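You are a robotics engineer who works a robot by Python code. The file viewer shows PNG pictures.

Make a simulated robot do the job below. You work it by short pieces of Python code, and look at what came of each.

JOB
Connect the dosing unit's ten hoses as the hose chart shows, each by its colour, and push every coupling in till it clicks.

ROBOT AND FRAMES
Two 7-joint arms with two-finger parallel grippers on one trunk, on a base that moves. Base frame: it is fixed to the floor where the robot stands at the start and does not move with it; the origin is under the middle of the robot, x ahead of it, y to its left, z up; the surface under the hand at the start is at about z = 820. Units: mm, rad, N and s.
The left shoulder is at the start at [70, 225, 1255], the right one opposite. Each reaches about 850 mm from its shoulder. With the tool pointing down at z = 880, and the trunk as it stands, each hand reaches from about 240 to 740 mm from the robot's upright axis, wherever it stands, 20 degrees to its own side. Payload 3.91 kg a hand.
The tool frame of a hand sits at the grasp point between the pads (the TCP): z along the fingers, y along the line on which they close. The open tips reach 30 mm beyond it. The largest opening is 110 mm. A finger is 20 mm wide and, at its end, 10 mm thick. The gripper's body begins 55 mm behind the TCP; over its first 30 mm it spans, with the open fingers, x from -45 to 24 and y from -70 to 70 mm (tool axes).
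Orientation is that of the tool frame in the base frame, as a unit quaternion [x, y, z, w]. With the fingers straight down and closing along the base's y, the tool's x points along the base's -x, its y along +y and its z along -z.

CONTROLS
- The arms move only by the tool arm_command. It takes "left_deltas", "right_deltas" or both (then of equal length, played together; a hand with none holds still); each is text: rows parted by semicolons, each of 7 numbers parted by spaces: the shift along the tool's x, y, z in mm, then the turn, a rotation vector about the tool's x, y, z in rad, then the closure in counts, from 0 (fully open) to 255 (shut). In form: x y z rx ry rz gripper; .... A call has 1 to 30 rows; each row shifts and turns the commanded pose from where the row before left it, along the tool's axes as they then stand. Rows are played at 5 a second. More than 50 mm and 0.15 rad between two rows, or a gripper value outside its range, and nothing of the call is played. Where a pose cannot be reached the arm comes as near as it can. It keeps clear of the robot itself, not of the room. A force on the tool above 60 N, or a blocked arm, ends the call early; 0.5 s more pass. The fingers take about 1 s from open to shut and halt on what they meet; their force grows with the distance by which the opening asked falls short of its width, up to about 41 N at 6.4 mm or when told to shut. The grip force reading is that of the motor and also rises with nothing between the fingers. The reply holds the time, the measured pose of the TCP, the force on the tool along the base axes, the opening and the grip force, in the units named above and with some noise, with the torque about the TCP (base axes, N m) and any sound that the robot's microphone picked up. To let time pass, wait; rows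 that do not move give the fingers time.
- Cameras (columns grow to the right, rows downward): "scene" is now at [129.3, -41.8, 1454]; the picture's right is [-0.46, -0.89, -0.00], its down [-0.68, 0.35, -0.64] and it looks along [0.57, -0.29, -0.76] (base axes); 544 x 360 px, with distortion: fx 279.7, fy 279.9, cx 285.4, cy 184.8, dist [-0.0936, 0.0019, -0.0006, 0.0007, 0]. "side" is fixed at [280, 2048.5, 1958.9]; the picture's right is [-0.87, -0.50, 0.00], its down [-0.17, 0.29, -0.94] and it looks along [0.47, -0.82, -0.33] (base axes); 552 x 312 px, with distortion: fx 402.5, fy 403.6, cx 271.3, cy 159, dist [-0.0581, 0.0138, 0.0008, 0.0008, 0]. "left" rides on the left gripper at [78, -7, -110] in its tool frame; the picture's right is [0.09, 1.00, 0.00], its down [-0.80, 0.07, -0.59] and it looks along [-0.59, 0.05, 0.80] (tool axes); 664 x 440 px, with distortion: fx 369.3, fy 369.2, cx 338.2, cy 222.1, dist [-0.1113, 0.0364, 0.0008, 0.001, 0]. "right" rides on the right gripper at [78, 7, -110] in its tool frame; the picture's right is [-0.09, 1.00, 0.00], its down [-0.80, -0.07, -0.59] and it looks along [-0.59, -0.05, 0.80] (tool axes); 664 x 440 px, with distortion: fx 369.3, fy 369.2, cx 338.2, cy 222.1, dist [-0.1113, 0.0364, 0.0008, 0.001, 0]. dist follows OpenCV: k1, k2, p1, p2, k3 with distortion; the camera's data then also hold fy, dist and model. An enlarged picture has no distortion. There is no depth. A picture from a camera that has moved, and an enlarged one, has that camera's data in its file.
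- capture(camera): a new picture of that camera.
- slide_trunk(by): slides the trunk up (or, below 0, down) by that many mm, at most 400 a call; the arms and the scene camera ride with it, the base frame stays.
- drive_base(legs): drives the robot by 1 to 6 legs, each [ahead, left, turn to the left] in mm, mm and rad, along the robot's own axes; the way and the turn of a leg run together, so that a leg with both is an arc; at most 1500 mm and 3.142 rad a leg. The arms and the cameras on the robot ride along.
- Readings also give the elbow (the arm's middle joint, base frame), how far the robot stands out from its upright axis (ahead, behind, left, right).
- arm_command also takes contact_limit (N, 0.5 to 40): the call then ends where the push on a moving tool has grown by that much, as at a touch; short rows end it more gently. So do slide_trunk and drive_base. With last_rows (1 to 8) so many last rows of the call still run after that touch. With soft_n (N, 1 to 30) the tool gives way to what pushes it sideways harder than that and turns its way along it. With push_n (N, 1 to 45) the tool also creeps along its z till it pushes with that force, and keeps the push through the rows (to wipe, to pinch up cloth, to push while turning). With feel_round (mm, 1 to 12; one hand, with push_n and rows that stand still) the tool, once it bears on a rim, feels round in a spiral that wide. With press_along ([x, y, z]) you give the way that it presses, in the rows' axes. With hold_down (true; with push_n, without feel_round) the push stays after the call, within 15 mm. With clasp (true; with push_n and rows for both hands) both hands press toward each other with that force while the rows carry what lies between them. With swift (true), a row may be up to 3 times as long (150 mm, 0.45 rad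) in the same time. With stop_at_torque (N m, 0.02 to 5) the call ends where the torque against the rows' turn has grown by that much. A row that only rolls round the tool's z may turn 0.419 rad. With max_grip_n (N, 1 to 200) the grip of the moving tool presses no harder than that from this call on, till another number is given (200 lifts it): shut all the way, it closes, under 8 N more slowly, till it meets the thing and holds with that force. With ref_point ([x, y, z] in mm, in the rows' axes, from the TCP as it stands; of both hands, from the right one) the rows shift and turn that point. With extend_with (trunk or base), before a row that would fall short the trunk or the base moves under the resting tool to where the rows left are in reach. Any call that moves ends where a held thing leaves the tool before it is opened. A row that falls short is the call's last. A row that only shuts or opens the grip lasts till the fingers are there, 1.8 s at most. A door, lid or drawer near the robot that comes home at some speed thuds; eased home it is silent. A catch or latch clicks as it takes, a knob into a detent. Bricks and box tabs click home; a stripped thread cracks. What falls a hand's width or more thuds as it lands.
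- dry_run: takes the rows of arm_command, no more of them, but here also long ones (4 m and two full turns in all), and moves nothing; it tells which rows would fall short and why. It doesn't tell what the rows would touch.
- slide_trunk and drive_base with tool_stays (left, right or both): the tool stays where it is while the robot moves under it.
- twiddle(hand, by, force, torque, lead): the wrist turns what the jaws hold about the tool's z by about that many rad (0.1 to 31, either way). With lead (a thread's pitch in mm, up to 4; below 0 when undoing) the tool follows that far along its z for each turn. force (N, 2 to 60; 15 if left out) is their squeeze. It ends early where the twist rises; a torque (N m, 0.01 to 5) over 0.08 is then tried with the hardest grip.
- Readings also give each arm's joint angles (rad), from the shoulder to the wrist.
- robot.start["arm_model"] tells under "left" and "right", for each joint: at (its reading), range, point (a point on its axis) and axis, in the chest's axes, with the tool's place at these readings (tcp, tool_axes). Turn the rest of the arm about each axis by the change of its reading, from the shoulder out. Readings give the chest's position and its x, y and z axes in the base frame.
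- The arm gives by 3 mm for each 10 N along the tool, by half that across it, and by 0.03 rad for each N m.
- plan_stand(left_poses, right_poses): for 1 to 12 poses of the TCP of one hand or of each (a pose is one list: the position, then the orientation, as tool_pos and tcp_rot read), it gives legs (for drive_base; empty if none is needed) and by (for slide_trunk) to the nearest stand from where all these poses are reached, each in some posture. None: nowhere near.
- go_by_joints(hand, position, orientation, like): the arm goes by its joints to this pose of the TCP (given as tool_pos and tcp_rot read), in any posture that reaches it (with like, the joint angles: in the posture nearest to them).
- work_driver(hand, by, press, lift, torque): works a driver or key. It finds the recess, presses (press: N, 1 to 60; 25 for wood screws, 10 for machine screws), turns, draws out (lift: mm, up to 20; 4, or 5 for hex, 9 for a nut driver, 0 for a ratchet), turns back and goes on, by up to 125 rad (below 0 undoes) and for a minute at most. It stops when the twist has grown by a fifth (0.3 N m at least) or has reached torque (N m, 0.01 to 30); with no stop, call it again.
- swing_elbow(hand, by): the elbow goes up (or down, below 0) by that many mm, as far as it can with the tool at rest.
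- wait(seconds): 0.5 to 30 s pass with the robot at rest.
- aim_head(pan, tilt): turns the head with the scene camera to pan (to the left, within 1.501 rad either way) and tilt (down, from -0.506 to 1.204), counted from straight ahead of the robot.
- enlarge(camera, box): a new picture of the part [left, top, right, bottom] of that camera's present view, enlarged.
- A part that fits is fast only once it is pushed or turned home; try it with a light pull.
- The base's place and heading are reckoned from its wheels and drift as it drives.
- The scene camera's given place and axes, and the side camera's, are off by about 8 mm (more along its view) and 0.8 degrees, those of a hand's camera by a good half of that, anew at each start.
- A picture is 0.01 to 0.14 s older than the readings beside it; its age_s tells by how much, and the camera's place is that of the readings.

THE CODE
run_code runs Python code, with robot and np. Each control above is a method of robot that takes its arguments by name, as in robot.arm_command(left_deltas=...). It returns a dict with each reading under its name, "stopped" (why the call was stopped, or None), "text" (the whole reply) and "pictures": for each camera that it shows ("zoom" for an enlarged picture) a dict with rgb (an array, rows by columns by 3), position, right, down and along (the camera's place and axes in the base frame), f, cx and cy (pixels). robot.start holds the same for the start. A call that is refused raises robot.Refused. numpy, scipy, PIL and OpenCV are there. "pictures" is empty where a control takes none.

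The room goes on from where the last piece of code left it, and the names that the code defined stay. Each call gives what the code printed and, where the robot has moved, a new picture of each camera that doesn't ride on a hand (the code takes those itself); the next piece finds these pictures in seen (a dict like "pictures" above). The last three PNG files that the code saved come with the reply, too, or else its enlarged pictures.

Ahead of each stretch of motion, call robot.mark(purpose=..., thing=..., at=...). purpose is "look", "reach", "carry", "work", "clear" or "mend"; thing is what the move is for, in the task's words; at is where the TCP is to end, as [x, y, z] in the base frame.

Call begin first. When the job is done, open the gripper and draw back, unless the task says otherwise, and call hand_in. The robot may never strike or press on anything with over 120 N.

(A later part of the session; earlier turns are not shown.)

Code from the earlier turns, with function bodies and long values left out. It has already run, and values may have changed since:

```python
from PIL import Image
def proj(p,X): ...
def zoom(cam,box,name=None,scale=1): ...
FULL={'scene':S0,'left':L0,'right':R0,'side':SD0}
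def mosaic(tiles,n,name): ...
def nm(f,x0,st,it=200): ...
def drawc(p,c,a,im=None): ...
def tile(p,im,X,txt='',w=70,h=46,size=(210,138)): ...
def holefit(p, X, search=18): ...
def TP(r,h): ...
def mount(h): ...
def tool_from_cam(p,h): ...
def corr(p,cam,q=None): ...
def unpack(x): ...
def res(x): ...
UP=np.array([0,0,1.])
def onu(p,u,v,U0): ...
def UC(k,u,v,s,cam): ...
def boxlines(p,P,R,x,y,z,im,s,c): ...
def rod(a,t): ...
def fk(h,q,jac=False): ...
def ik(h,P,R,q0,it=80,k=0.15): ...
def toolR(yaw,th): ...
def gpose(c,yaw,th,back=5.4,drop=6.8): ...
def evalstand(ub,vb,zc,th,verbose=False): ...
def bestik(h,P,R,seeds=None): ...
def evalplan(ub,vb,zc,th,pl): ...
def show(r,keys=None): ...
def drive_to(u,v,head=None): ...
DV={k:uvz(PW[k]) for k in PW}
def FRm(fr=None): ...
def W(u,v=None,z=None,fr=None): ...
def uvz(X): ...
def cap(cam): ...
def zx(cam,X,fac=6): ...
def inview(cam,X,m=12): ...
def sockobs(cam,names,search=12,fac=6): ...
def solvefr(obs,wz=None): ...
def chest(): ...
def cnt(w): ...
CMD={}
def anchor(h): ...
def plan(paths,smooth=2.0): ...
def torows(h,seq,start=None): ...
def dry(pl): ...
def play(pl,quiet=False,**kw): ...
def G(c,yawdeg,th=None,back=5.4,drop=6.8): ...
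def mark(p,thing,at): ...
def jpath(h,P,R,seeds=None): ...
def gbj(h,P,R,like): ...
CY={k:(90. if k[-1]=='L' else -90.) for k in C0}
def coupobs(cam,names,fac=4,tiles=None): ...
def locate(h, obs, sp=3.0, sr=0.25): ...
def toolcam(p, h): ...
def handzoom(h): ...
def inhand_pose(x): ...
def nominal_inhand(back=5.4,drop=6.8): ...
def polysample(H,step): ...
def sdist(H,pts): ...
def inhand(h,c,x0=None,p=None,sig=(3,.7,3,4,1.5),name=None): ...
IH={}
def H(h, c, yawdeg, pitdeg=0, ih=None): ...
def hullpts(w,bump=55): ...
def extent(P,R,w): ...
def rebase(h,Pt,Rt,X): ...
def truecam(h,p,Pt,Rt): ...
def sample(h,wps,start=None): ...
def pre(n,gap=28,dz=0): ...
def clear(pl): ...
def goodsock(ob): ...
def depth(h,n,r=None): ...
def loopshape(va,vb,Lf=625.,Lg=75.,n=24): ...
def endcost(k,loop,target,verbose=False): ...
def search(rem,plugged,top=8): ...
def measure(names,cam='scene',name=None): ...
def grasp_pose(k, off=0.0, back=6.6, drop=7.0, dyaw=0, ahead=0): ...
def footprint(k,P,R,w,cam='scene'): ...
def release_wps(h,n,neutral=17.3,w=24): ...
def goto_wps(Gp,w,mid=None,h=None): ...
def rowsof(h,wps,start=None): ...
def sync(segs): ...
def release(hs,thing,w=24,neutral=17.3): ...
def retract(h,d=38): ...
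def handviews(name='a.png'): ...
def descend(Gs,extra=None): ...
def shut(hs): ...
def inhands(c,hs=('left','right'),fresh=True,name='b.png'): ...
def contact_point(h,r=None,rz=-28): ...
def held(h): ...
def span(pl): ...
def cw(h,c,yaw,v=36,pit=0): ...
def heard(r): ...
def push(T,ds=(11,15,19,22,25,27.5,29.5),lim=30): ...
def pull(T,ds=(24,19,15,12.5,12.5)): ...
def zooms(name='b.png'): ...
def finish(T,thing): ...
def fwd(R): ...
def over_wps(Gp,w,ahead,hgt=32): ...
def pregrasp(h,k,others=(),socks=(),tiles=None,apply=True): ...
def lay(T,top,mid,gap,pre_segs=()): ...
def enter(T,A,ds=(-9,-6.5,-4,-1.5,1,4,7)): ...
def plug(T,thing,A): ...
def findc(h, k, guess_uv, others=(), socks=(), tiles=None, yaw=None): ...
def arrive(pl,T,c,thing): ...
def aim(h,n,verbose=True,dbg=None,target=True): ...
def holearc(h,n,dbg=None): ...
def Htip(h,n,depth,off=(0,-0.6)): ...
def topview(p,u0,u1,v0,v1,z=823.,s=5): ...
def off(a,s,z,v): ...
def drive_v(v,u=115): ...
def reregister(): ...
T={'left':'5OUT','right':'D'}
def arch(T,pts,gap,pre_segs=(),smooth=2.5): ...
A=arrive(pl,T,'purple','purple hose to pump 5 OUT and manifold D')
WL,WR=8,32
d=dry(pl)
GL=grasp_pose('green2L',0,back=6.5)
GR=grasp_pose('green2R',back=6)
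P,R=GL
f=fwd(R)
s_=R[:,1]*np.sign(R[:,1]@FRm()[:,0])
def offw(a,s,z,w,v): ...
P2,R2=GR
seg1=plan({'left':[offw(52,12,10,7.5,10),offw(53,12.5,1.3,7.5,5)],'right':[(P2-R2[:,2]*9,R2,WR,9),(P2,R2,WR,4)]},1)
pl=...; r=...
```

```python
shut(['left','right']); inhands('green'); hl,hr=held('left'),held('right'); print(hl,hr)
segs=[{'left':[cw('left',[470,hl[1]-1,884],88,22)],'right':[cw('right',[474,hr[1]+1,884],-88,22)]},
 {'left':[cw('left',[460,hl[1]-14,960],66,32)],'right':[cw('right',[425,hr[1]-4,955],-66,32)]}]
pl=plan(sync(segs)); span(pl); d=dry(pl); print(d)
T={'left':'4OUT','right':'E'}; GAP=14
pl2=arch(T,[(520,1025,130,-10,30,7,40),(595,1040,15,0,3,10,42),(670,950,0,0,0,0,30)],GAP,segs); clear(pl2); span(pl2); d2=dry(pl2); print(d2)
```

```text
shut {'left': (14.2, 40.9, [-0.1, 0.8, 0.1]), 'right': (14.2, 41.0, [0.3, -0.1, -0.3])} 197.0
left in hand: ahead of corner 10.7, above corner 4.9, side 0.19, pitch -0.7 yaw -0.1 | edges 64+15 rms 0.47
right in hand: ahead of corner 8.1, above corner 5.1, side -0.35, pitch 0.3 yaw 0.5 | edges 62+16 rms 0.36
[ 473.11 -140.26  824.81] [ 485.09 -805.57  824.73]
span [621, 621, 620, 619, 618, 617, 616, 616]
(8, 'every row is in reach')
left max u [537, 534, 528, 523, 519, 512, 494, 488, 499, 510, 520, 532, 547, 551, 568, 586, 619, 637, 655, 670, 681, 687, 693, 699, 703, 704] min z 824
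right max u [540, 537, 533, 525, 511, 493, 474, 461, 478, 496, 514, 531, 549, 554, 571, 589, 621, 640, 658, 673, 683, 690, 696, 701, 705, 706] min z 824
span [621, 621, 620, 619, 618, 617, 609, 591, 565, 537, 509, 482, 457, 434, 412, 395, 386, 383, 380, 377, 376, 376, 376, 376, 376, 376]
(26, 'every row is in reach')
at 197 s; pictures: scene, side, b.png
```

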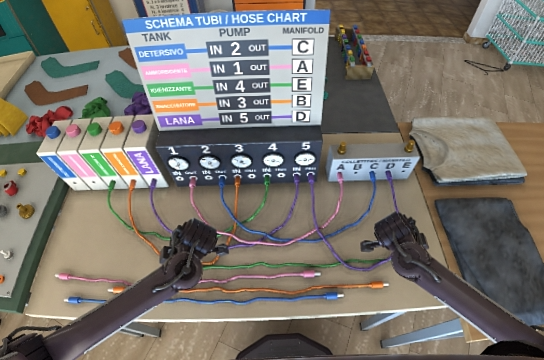

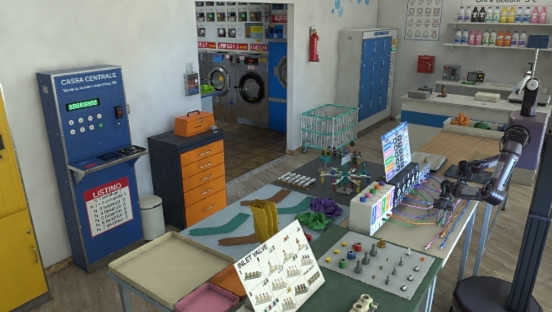

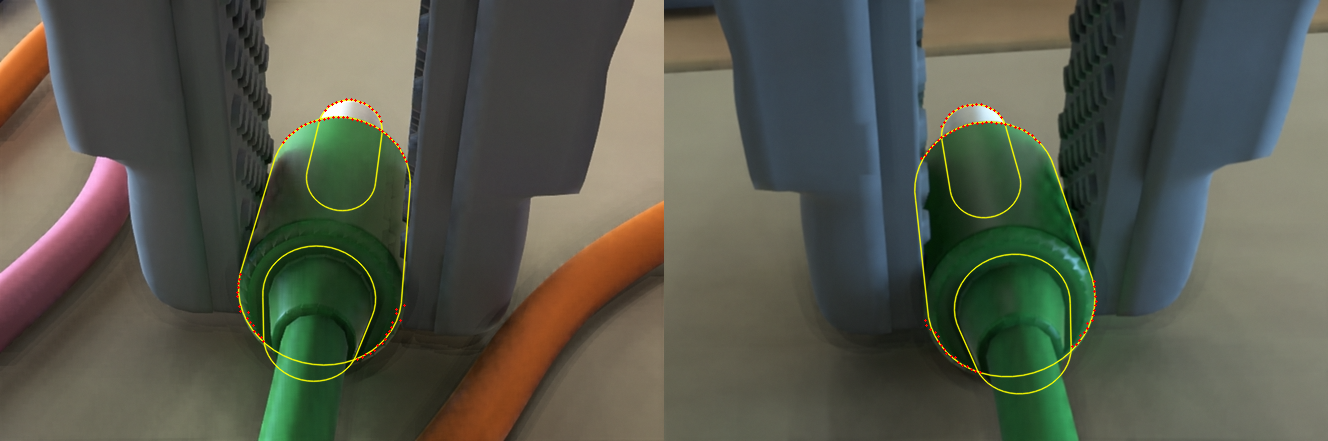

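```python
def fixdepth(h,above=6.4):
    x=IH[h].copy(); cam=toolcam(corr(FULL[h],h),h)['position']; n0=nominal_inhand(0,0); f0=inhand_pose(n0)[1]; up0=np.cross(f0,[0,1,0]); up0*=-np.sign(up0[2])
    d=x[:3]+inhand_pose(x)[1]*20-cam; d/=np.linalg.norm(d); t=(above-(x[:3]-n0[:3])@up0)/(d@up0); x[:3]+=d*np.clip(t,-4,4)*0.75; IH[h]=x; print(h,'ahead %.1f above %.1f'%((x[:3]-n0[:3])@f0,(x[:3]-n0[:3])@up0))
for h in('left','right'): fixdepth(h)
hl,hr=held('left'),held('right')
segs=[{'left':[cw('left',[470,hl[1]-1,884],88,22)],'right':[cw('right',[470,hr[1]+1,884],-88,22)]},
 {'left':[cw('left',[458,hl[1]-16,960],66,32)],'right':[cw('right',[405,hr[1]-3,955],-66,32)]}]
pl=arch(T,[(520,1025,130,-10,30,7,40),(595,1040,15,0,3,10,42),(670,950,0,0,0,0,30)],GAP,segs); span(pl); d=dry(pl); print(d)
if 'every' in d[1]: A=arrive(pl,T,'green','green hose to pump 4 OUT and manifold E')
```

```text
left ahead 8.0 above 6.0
right ahead 5.9 above 6.1
span [617, 616, 615, 614, 612, 611, 605, 589, 564, 537, 510, 484, 460, 437, 414, 396, 386, 383, 380, 377, 376, 376, 376, 376, 376, 376]
(26, 'every row is in reach')
t 203.3 stopped: None
  left [ 685.33 -447.78  889.9 ] F [0.4, 1.2, -0.5] w 14.3 g 41.1 q [0.578, 0.195, -1.094, 1.295, -0.141, -1.103, 1.23]
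  right [ 683.48 -823.85  887.4 ] F [-0.3, -0.1, -0.2] w 14.2 g 41.7 q [0.091, 0.234, 0.333, 1.414, -0.574, -0.876, 0.283]
  ["left joints allow a turn about the tool's z of: [6.109, -1.92]", "right joints allow a turn about the tool's z of: [1.396, -4.538]"]
  err left [3.48 0.14 2.01] [-0.12 -0.31  0.27]
  err right [-0.06 -0.27 -0.15] [ 0.03  0.31 -0.31]
left in hand: ahead of corner 8.7, above corner 5.1, side 0.07, pitch -2.6 yaw 0.4 | edges 66+14 rms 0.32
right in hand: ahead of corner 8.1, above corner 5.0, side -0.22, pitch 0.0 yaw -0.0 | edges 62+16 rms 0.23
left [('3OUT', 66), ('4OUT', 199)] arc [199.49   0.94   0.  ] res 0.05 
  tip-hole [-11.98   1.69   1.22] axis yaw 0.7 pitch 2.2 true-cmd [1.24 1.26 0.89] true-reported [-0.5   0.75 -0.86]
right [('B', 62), ('E', 179)] arc [179.36   0.81   0.  ] res 0.14 
  tip-hole [-11.62  -0.28  -1.34] axis yaw -0.1 pitch 0.1 true-cmd [ 0.21 -0.17 -0.28] true-reported [-1.05  0.51  0.4 ]
at 203 s; pictures: scene, side, b.png, a.png, c.png
```

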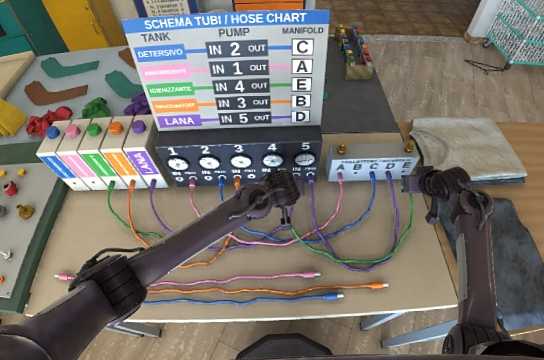

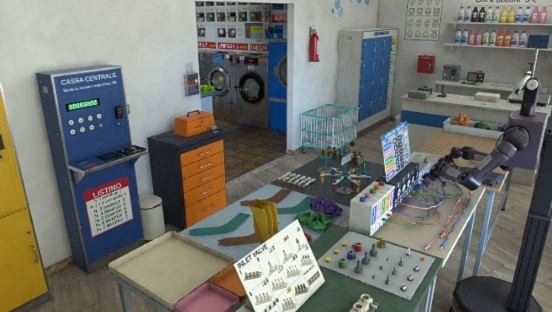

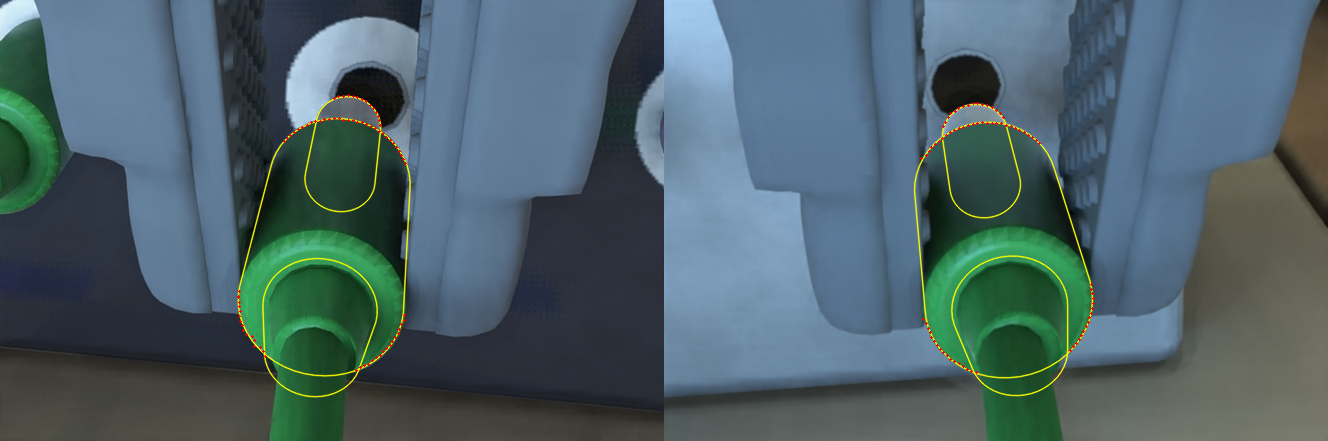

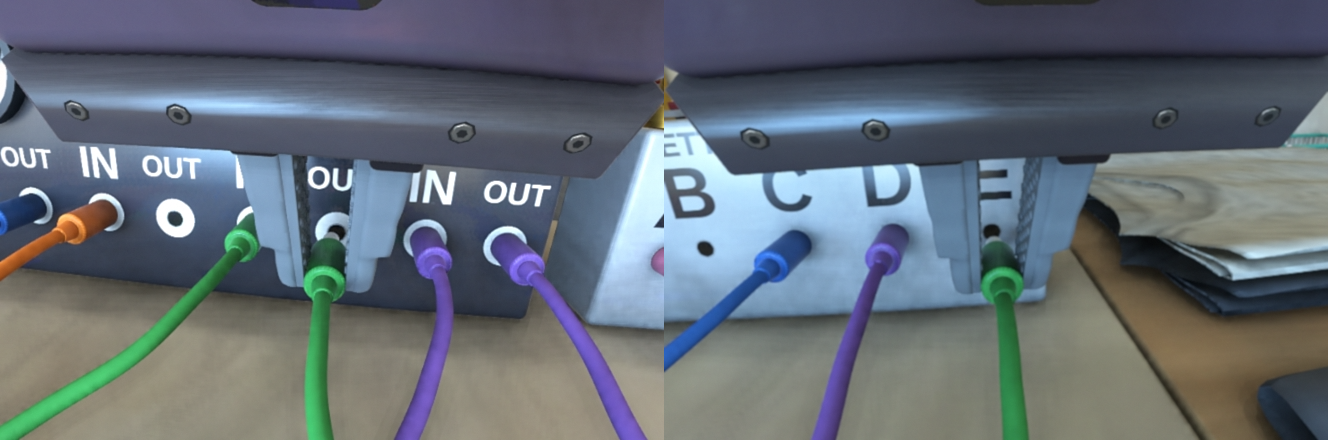

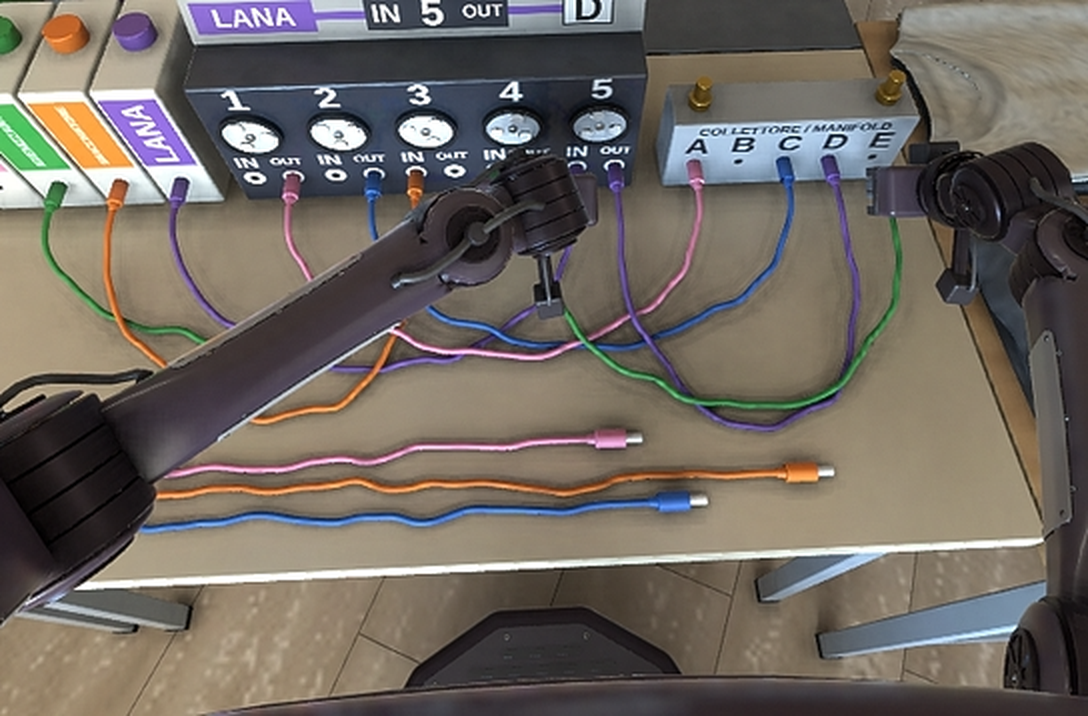

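```python
print(plug(T,'green hose',A))
```

```text
enter None {'left': (array([ 5.2, -0.2, -1.2]), [-2.5, -0.7, 0.1]), 'right': (array([ 6.5, -1.6,  1.2]), [-0.8, 0.0, -0.8])}
push None ['heard: snap, snap'] {'left': (array([16.3, -0.5, -2.6]), [-20.8, 5.8, 0.7]), 'right': (array([18.6, -1.4,  0.1]), [-18.4, 0.2, -1.3])}
seen depth {'left': array([17.6, -0.1, -0.7]), 'right': array([19.7, -0.4, -1.3])}
pull None [] {'left': (array([16.7,  0. , -0.8]), array([ 5.7, -1.7, -0.6])), 'right': (array([18.2, -1.8,  0.5]), array([ 8. , -3.8, -3.7]))}
released {'left': (24.2, [-0.2, 0.5, -0.2]), 'right': (24.4, [0.1, 0.5, 0.2])} None
True
at 210 s; pictures: scene, side, b.png
```

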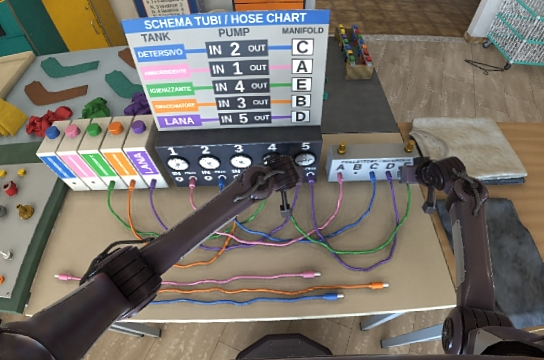

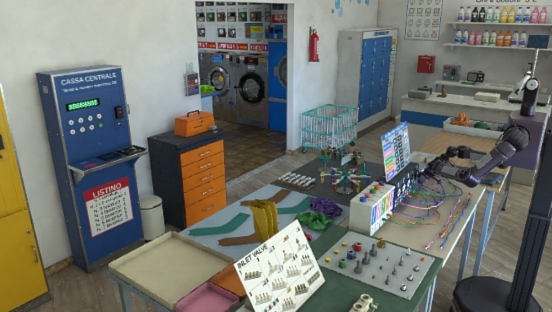

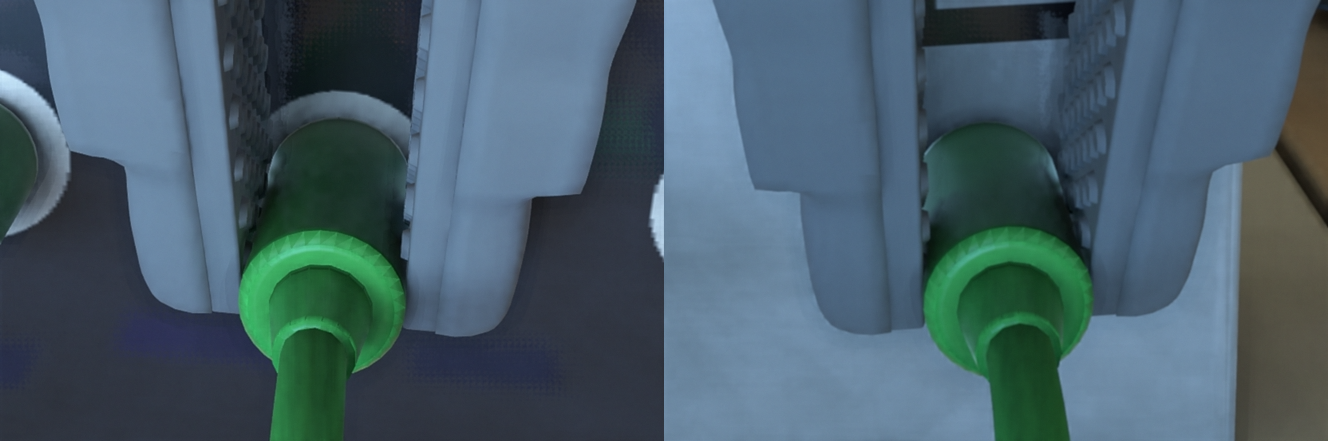

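```python
import inspect
print([k for k in DV])
print({k:np.round(uvz(DV[k]),1).tolist() for k in DV if k[:-1] in('orange2','pink2','blue2')})
```

```text
['purple1L', 'purple1R', 'green1L', 'green1R', 'blue1L', 'blue1R', 'orange1L', 'orange1R', 'purple2L', 'purple2R', 'pink1L', 'pink1R', 'green2L', 'green2R', 'pink2L', 'pink2R', 'orange2L', 'orange2R', 'blue2L', 'blue2R', 'Tblue', 'Tpink', 'Tgreen', 'Torange', 'Tpurple', '1IN', '1OUT', '2IN', '2OUT', '3IN', '3OUT', '4IN', '4OUT', '5IN', '5OUT', 'A', 'B', 'C', 'D', 'E', 'green1Rnew', 'tmp']
{'pink2L': [438.7, 202.6, 826.6], 'pink2R': [510.9, -453.4, 826.6], 'orange2L': [426.1, 25.9, 826.6], 'orange2R': [493.8, -629.8, 826.6], 'blue2L': [383.9, 141.4, 826.6], 'blue2R': [460.2, -514.1, 826.6]}
at 210 s; pictures: none, as the robot has not moved
```

```python
print({k:(np.round(DV[k],1).tolist(),round(CY[k],2)) for k in DV if k[:-1] in('orange2','pink2','blue2')})
p=cap('scene')
im=topview(p,330,760,-900,280,s=1.2) 
print(type(im))
```

```text
{'pink2L': ([458.2, 154.4, 826.6], np.float64(90.15)), 'pink2R': ([455.2, -505.5, 826.6], np.float64(-90.37)), 'orange2L': ([425.5, -19.7, 826.6], np.float64(89.67)), 'orange2R': ([418.0, -678.8, 826.6], np.float64(-90.76)), 'blue2L': ([396.8, 99.9, 826.6], np.float64(90.39)), 'blue2R': ([397.8, -560.1, 826.6], np.float64(-90.17))}
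<class 'numpy.ndarray'>
at 210 s; pictures: none, as the robot has not moved
```

```python
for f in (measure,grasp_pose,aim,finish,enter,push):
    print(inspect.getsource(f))
Image.fromarray(topview(p,330,760,-900,280,s=1.3)).save('a.png')
measure(['pink2L','pink2R','orange2L','orange2R','blue2L','blue2R'],name='b.png')
```

```text
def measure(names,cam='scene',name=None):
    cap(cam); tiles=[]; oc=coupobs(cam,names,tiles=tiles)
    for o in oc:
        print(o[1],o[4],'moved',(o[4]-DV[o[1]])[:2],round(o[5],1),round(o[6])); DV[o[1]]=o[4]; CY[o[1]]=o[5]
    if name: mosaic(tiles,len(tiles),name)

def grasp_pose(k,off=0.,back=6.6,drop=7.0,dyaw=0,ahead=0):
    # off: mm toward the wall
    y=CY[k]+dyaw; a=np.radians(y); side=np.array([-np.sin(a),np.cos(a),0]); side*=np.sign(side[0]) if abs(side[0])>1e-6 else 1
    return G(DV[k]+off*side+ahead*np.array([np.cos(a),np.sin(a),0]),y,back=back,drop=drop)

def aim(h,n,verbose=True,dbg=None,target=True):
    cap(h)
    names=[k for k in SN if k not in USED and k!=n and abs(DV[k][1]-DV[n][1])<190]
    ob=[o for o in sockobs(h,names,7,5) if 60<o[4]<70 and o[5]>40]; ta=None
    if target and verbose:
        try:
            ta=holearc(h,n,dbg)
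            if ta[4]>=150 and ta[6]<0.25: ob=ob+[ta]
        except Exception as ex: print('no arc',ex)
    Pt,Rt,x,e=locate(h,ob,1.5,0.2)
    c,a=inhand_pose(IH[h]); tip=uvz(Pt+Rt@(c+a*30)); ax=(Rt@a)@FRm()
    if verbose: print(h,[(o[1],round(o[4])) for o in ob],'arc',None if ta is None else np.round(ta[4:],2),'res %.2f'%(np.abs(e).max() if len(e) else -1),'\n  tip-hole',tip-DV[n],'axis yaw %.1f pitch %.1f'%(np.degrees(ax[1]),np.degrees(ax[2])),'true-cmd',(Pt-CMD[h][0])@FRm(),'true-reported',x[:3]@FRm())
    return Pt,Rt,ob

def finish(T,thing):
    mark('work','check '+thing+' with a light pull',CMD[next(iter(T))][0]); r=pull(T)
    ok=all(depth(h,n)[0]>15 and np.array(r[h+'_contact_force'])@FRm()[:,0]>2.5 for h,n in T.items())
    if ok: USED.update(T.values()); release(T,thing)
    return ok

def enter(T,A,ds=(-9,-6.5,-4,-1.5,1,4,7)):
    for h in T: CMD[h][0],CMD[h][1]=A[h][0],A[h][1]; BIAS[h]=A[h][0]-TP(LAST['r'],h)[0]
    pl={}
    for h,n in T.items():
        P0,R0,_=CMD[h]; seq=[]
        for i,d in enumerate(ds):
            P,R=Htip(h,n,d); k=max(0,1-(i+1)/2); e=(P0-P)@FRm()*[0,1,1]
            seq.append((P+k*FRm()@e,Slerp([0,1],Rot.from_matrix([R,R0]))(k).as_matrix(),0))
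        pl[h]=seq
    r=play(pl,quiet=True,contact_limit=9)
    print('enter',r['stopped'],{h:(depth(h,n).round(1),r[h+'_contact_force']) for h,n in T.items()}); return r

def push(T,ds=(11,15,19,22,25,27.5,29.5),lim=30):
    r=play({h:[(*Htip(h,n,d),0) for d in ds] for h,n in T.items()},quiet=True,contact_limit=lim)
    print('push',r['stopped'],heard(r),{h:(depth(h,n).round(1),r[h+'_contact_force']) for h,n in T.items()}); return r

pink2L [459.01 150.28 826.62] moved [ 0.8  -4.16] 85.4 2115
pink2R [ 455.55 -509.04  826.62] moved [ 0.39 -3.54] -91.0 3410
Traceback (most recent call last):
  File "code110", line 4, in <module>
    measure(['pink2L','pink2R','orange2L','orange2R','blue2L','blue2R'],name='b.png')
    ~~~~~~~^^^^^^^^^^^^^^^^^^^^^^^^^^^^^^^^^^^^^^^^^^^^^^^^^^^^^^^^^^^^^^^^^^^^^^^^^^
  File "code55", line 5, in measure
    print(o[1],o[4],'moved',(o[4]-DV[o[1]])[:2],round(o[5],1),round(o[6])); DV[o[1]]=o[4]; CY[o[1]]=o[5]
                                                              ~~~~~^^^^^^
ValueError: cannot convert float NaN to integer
at 210 s; pictures: a.png
```

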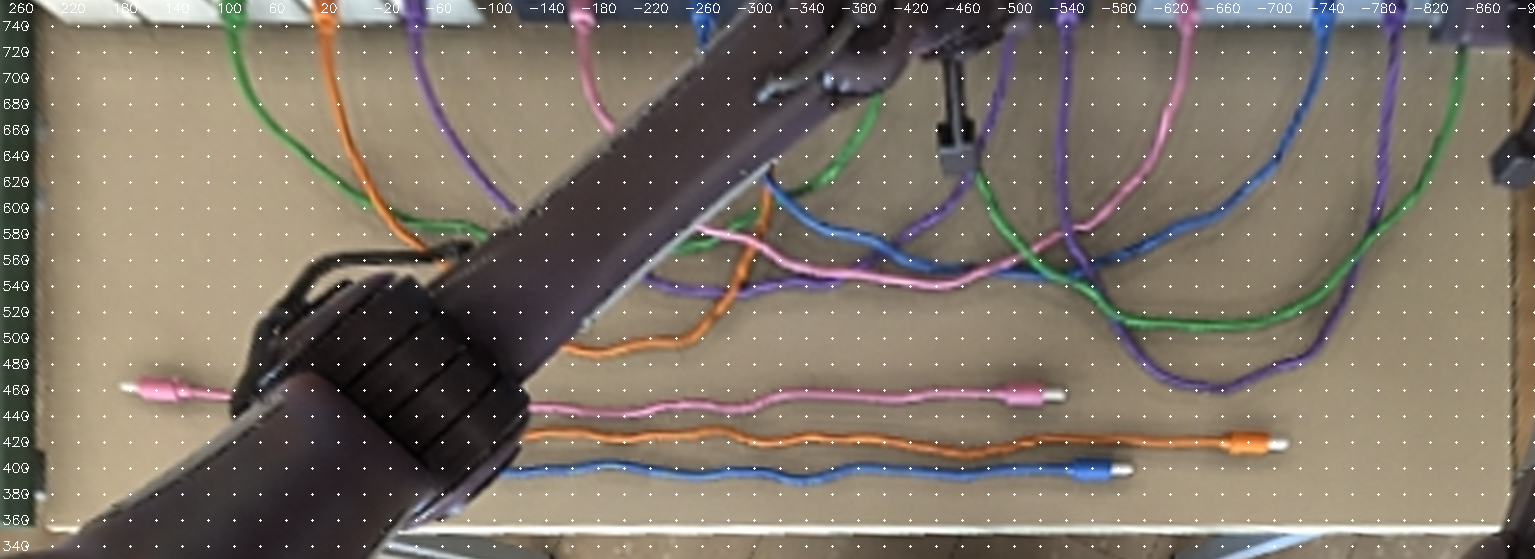

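```python
DV['pink2L']=np.array([458.2,154.4,826.6]); CY['pink2L']=90.15
measure(['orange2R','blue2R','pink2R'],name='b.png')
print(DV['orange2L'],CY['orange2L'])
GL=grasp_pose('orange2L',-1.5,back=6); GR=grasp_pose('orange2R',0,back=6)
pl=plan({'left':retract('left')+goto_wps(GL,24),'right':retract('right')+goto_wps(GR,30)},1.5)
print(dry(pl)); clear(pl)
for h in pl: print(h,[uvz(P).round().astype(int).tolist() for P,R,w in pl[h]])
```

```text
orange2R [ 418.13 -678.92  826.62] moved [ 0.11 -0.11] -90.7 3232
blue2R [ 398.   -560.09  826.62] moved [ 0.17 -0.02] -90.1 3391
pink2R [ 455.53 -508.86  826.62] moved [-0.02  0.18] -91.0 3404
[425.5  -19.7  826.62] 89.66550015406882
(19, 'every row is in reach')
left max u [735, 726, 713, 695, 676, 656, 636, 620, 603, 586, 568, 549, 529, 509, 489, 479, 479, 479, 479] min z 843
right max u [735, 725, 712, 694, 674, 655, 634, 615, 598, 581, 563, 544, 525, 504, 484, 475, 475, 475, 475] min z 843
left [[710, -448, 894], [702, -448, 908], [688, -439, 919], [669, -412, 920], [647, -381, 920], [626, -351, 919], [604, -320, 919], [583, -289, 918], [562, -258, 918], [540, -228, 917], [519, -197, 917], [497, -166, 916], [476, -135, 916], [455, -105, 915], [434, -75, 914], [424, -59, 906], [424, -55, 891], [424, -52, 878], [424, -51, 873]]
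right [[710, -824, 893], [700, -824, 907], [686, -819, 917], [666, -806, 919], [644, -792, 918], [623, -777, 918], [601, -762, 918], [580, -748, 917], [558, -733, 917], [536, -718, 917], [515, -703, 916], [493, -689, 916], [472, -674, 916], [450, -659, 915], [429, -645, 914], [419, -640, 906], [419, -643, 892], [419, -647, 878], [419, -648, 873]]
at 210 s; pictures: scene, side, b.png
```

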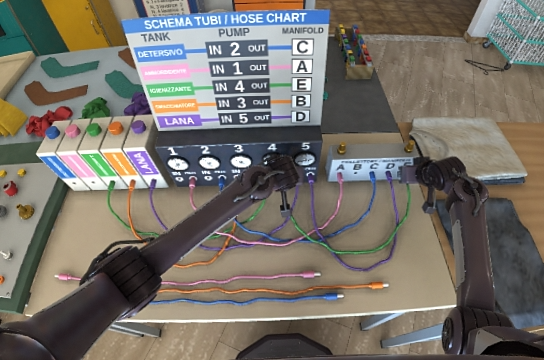

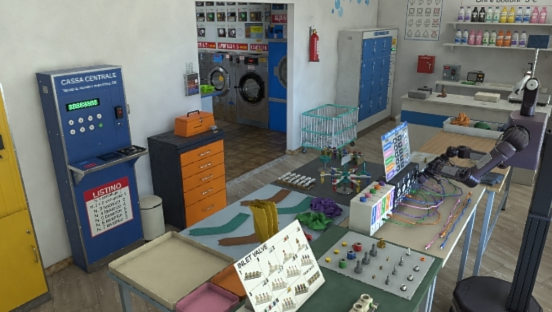

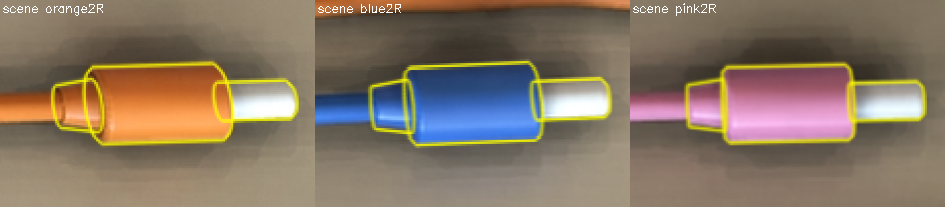

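```python
mark('reach','second orange hose couplings',GL[0]); r=play(pl)
tiles=[]
pregrasp('left','orange2L',['pink2L','blue2L'],[],tiles)
pregrasp('right','orange2R',[],[],tiles)
mosaic(tiles,len(tiles),'b.png')
GL=grasp_pose('orange2L',-1.5,back=6); GR=grasp_pose('orange2R',0,back=6)
handviews()
cap('scene')
try: Image.fromarray(np.hstack([footprint('orange2L',*GL,24,cam='left'),footprint('orange2R',*GR,30,cam='right')])).save('c.png')
except Exception as e: print(e)
```

```text
t 215.0 stopped: None
  left [426.16 -50.54 874.9 ] F [-0.3, 0.0, -0.1] w 24.2 g 0.0 q [-0.314, 0.81, -0.504, 1.92, 0.555, -1.609, 1.717]
  right [ 418.83 -648.97  872.4 ] F [0.8, 0.2, -0.4] w 30.2 g 0.1 q [0.024, 0.614, -0.929, 1.897, 0.056, -1.915, 2.45]
  ["left joints allow a turn about the tool's z of: [6.109, -1.92]", "right joints allow a turn about the tool's z of: [1.047, -2.094]"]
  err left [2.34 0.23 2.04] [-0.2   0.23 -0.28]
  err right [ 0.32 -1.13 -0.46] [-0.5  -0.21 -0.01]
left orange2L true-cmd [ 1.69  0.94 -0.49] true-reported [ 1.66 -0.77 -1.7 ] rot [-0.02 -0.01 -0.01] res 0.2 coupling-expected [-0.11  0.22] yaw 89.5 [('orange2L', 2605)] []
right orange2R true-cmd [0.33 0.82 0.23] true-reported [-0.41 -0.11  0.24] rot [-0.    0.01 -0.  ] res 0.0 coupling-expected [0.04 0.03] yaw -90.7 [('orange2R', 3027)] []
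at 215 s; pictures: scene, side, b.png, a.png, c.png
```

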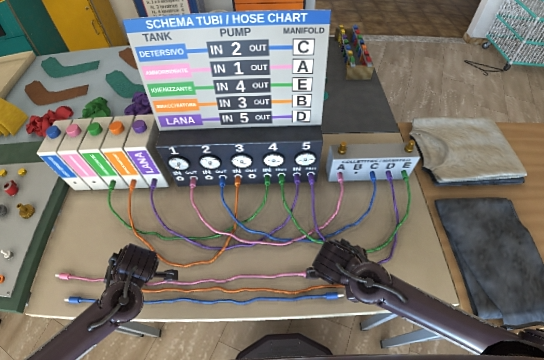

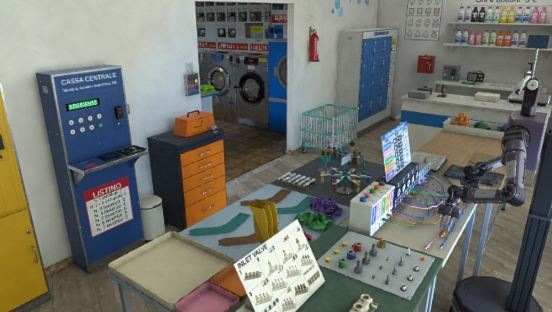

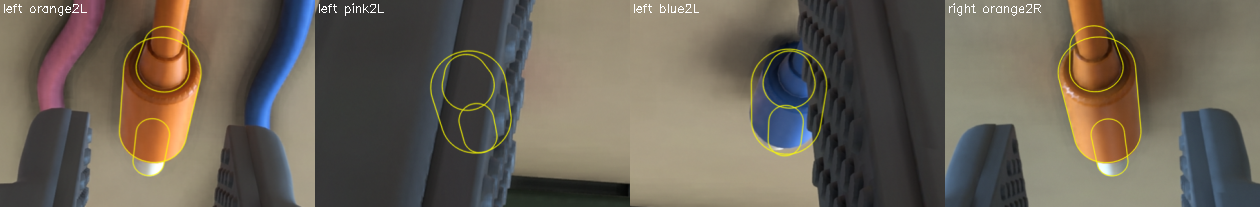

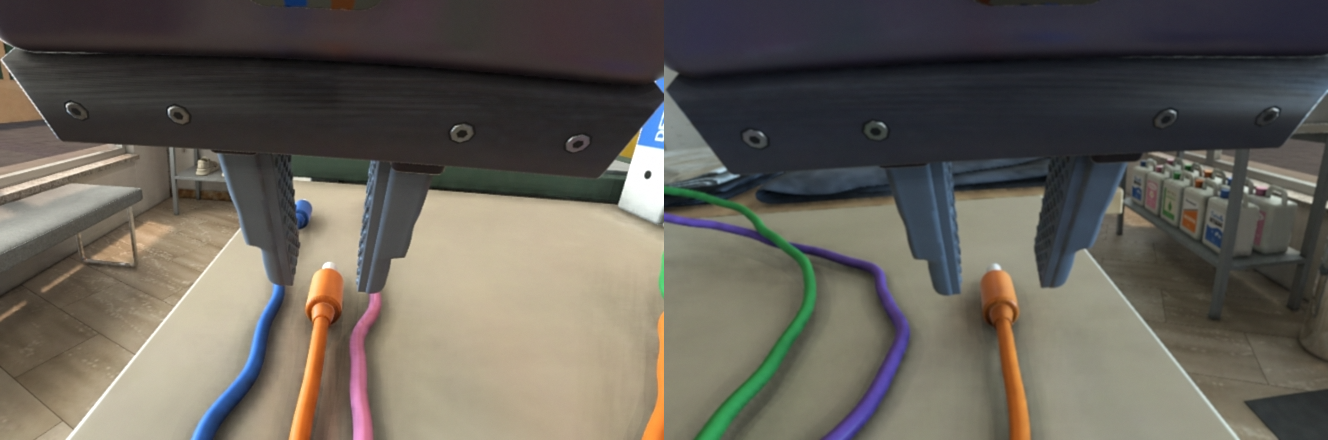

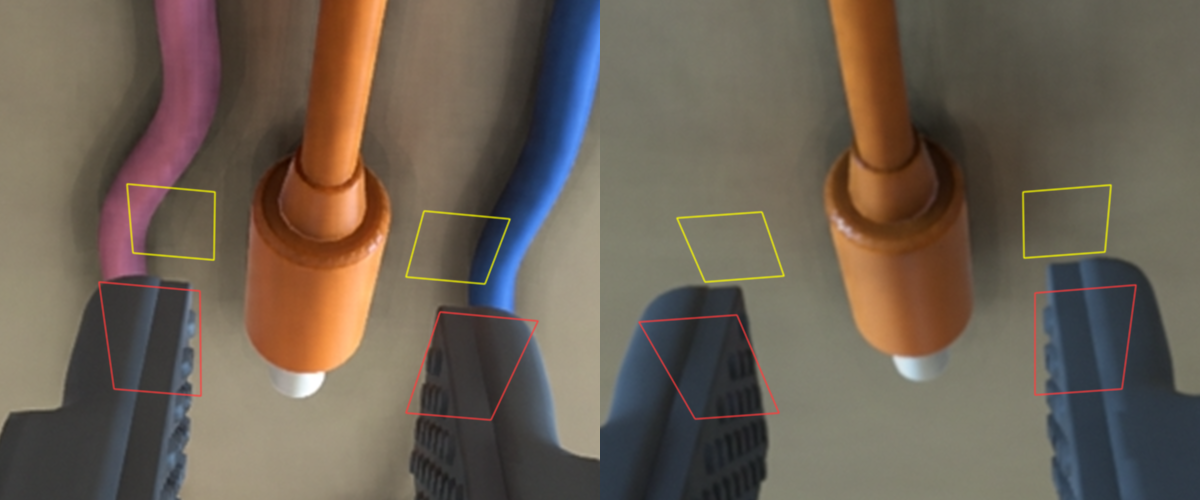

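```python
GL=grasp_pose('orange2L',-1.0,back=4.5)
Image.fromarray(np.hstack([footprint('orange2L',*GL,21,cam='left'),footprint('orange2L',*grasp_pose('orange2L',-1.0,back=3),20,cam='left')])).save('c.png')
```

```text
at 215 s; pictures: c.png
```

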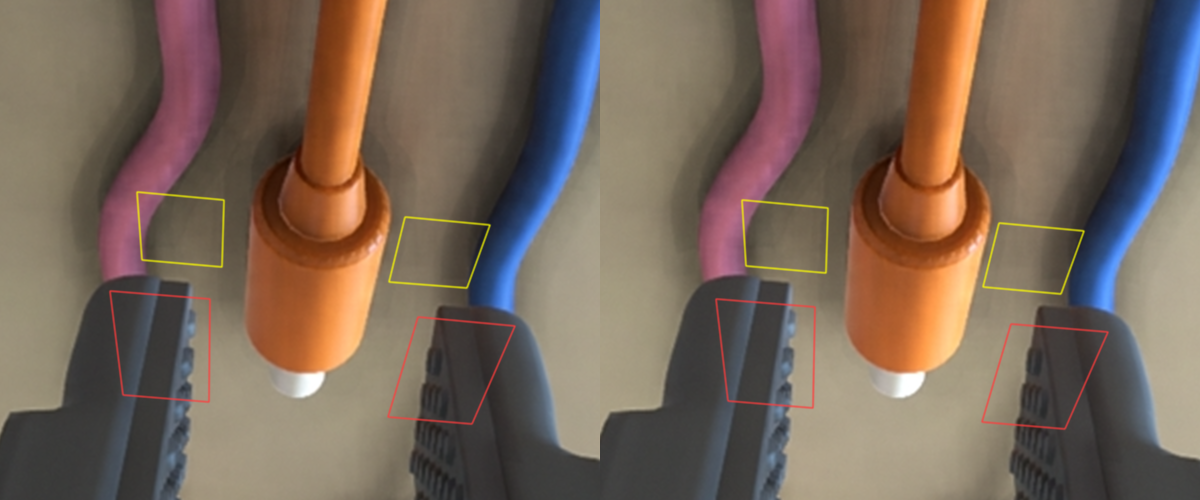

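```python
GL=grasp_pose('orange2L',-1.0,back=5.5); CMD['left'][2]=20.8
r=descend({'left':GL,'right':GR})
if max(np.linalg.norm(r[h+'_contact_force']) for h in('left','right'))<8:
    shut(['left','right']); inhands('orange'); handviews()
```

```text
down {'left': ([-0.1, -2.5, 6.4], array([ 0.4, -2.2,  5.7])), 'right': ([1.2, 0.8, 1.6], array([-0.3, -1.7,  1. ]))}
shut {'left': (14.2, 41.0, [-0.5, -1.8, 6.2]), 'right': (14.1, 40.8, [-0.9, 1.0, 0.8])} 217.3
left in hand: ahead of corner 10.7, above corner 3.1, side 0.24, pitch -0.2 yaw 1.2 | edges 65+15 rms 0.40
right in hand: ahead of corner 7.6, above corner 6.5, side -0.44, pitch 0.4 yaw -0.1 | edges 64+12 rms 0.43
at 217 s; pictures: scene, side, b.png, a.png
```

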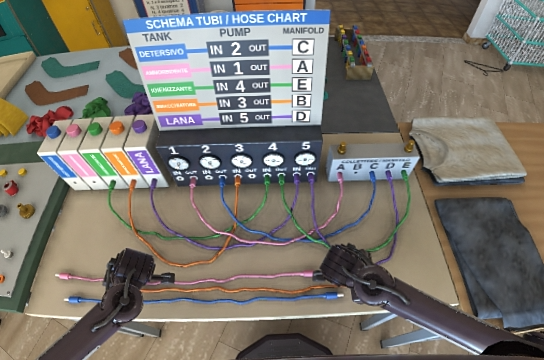

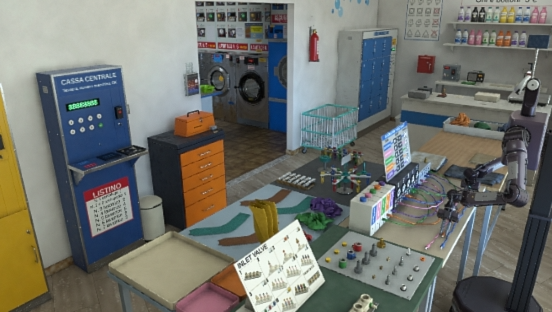

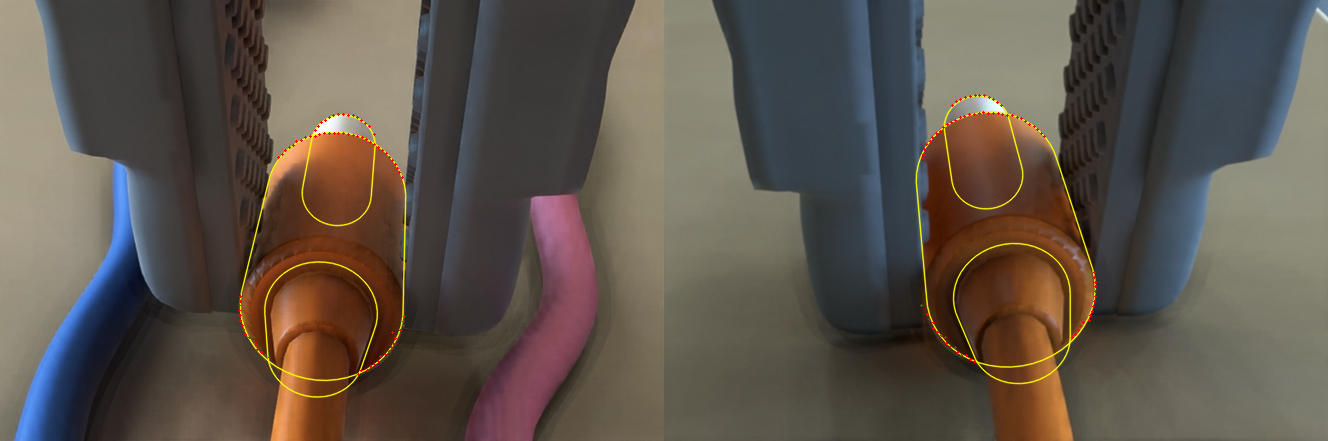

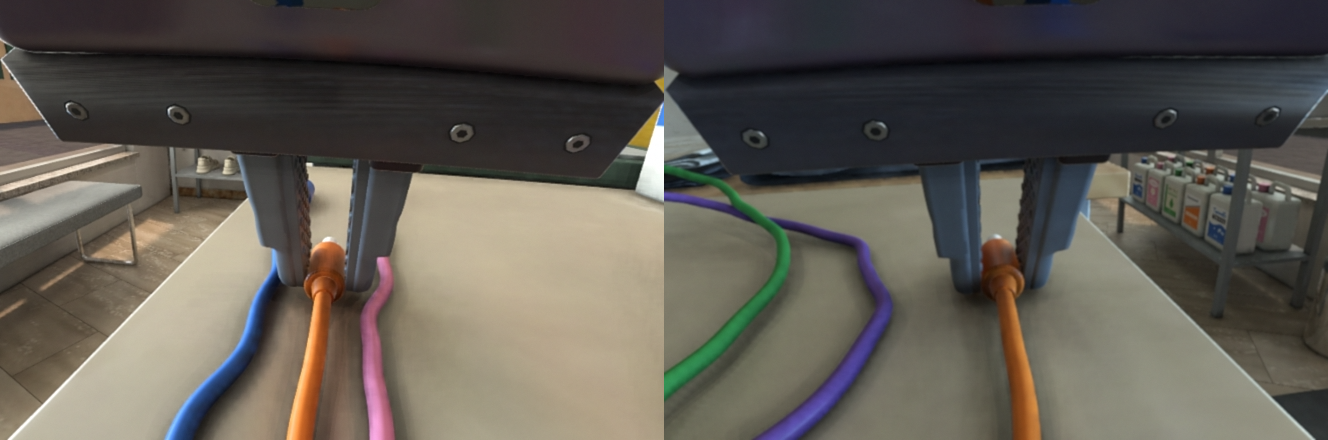

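```python
T={'left':'3OUT','right':'B'}
anchor('left')
hl,hr=held('left'),held('right'); print(hl,hr)
segs=[{'left':[cw('left',hl+[0,-1,18],CY['orange2L'],9)],'right':[cw('right',hr+[0,1,18],CY['orange2R'],9)]},
      {'left':[cw('left',hl+[2,-8,62],86,26)],'right':[cw('right',hr+[2,2,62],-86,26)]}]
for pts in ([(470,985,250,5,60,3,40),(535,1030,150,0,32,7,40),(600,1042,15,0,3,10,42),(672,955,0,0,0,0,30)],):
    pl=arch(T,pts,13,segs); print(dry(pl)); clear(pl); span(pl)
```

```text
[423.86 -16.37 826.28] [ 417.72 -680.47  826.07]
(27, 'every row is in reach')
left max u [480, 480, 479, 479, 481, 486, 494, 487, 490, 505, 520, 536, 538, 551, 565, 578, 593, 625, 643, 661, 675, 684, 689, 695, 700, 704, 705] min z 825
right max u [475, 475, 474, 474, 476, 482, 492, 487, 491, 507, 523, 538, 553, 555, 568, 582, 597, 628, 647, 664, 678, 687, 692, 698, 703, 707, 708] min z 821
span [620, 619, 618, 615, 608, 593, 572, 551, 529, 506, 483, 460, 435, 408, 380, 353, 333, 323, 320, 316, 314, 314, 314, 314, 314, 314, 314]
at 217 s; pictures: scene, side
```

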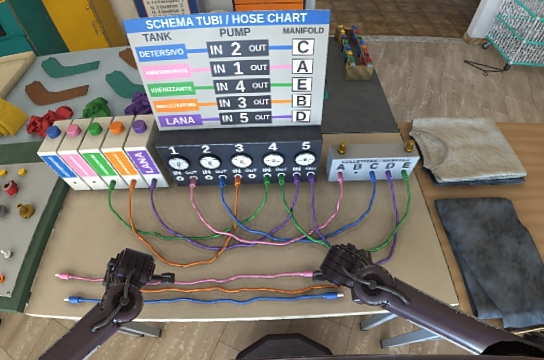

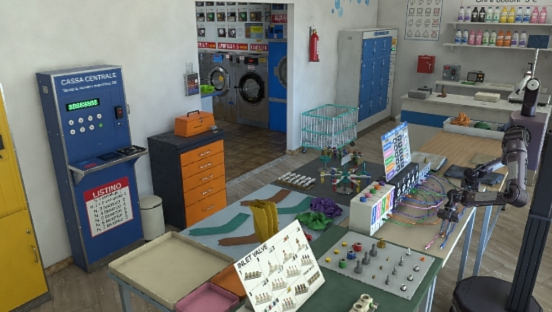

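```python
fixdepth('left',4.2)
hl=held('left'); print(hl)
segs=[{'left':[cw('left',hl+[0,-1,18],CY['orange2L']+1,9)],'right':[cw('right',hr+[0,1,18],CY['orange2R'],9)]},
      {'left':[cw('left',hl+[2,-8,62],86,26)],'right':[cw('right',hr+[2,2,62],-86,26)]}]
pl=arch(T,[(470,985,250,5,60,3,40),(535,1030,150,0,32,7,40),(600,1042,15,0,3,10,42),(672,955,0,0,0,0,30)],13,segs); d=dry(pl); print(d)
if d[1]=='every row is in reach': A=arrive(pl,T,'orange','second orange hose to 3OUT and B')
```

```text
left ahead 8.8 above 3.9
[423.93 -18.31 827.13]
(27, 'every row is in reach')
t 223.9 stopped: None
  left [ 682.71 -360.01  887.5 ] F [0.0, -0.3, -0.7] w 14.2 g 40.7 q [0.457, 0.387, -0.944, 1.457, -0.188, -1.045, 1.154]
  right [ 682.26 -675.42  888.  ] F [-0.6, -0.3, 0.7] w 14.1 g 41.1 q [0.124, 0.504, -0.377, 1.566, -0.337, -0.878, 0.852]
  ["left joints allow a turn about the tool's z of: [5.934, -2.269]", "right joints allow a turn about the tool's z of: [1.92, -5.411]"]
  err left [ 0.83 -0.02 -2.35] [ 0.17 -0.05  0.23]
  err right [-0.58 -1.85  0.87] [-0.32 -0.17 -0.41]
left in hand: ahead of corner 8.9, above corner 3.7, side 0.04, pitch -0.3 yaw 1.1 | edges 67+5 rms 0.62
right in hand: ahead of corner 7.6, above corner 6.2, side -0.26, pitch -0.1 yaw -0.5 | edges 67+16 rms 0.26
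left [('2IN', 66), ('3OUT', 357)] arc [356.72   0.91   0.  ] res 0.26 
  tip-hole [-13.82   1.62  -3.32] axis yaw 1.2 pitch 0.0 true-cmd [-0.93  0.98 -3.08] true-reported [-0.07  0.57 -1.15]
right [('B', 154)] arc [154.32   0.81   0.  ] res 0.10 
  tip-hole [-11.67  -1.51  -1.25] axis yaw -0.7 pitch 0.6 true-cmd [ 1.31 -1.16 -1.34] true-reported [-0.21  1.25 -0.71]
at 224 s; pictures: scene, side, b.png, a.png, c.png
```

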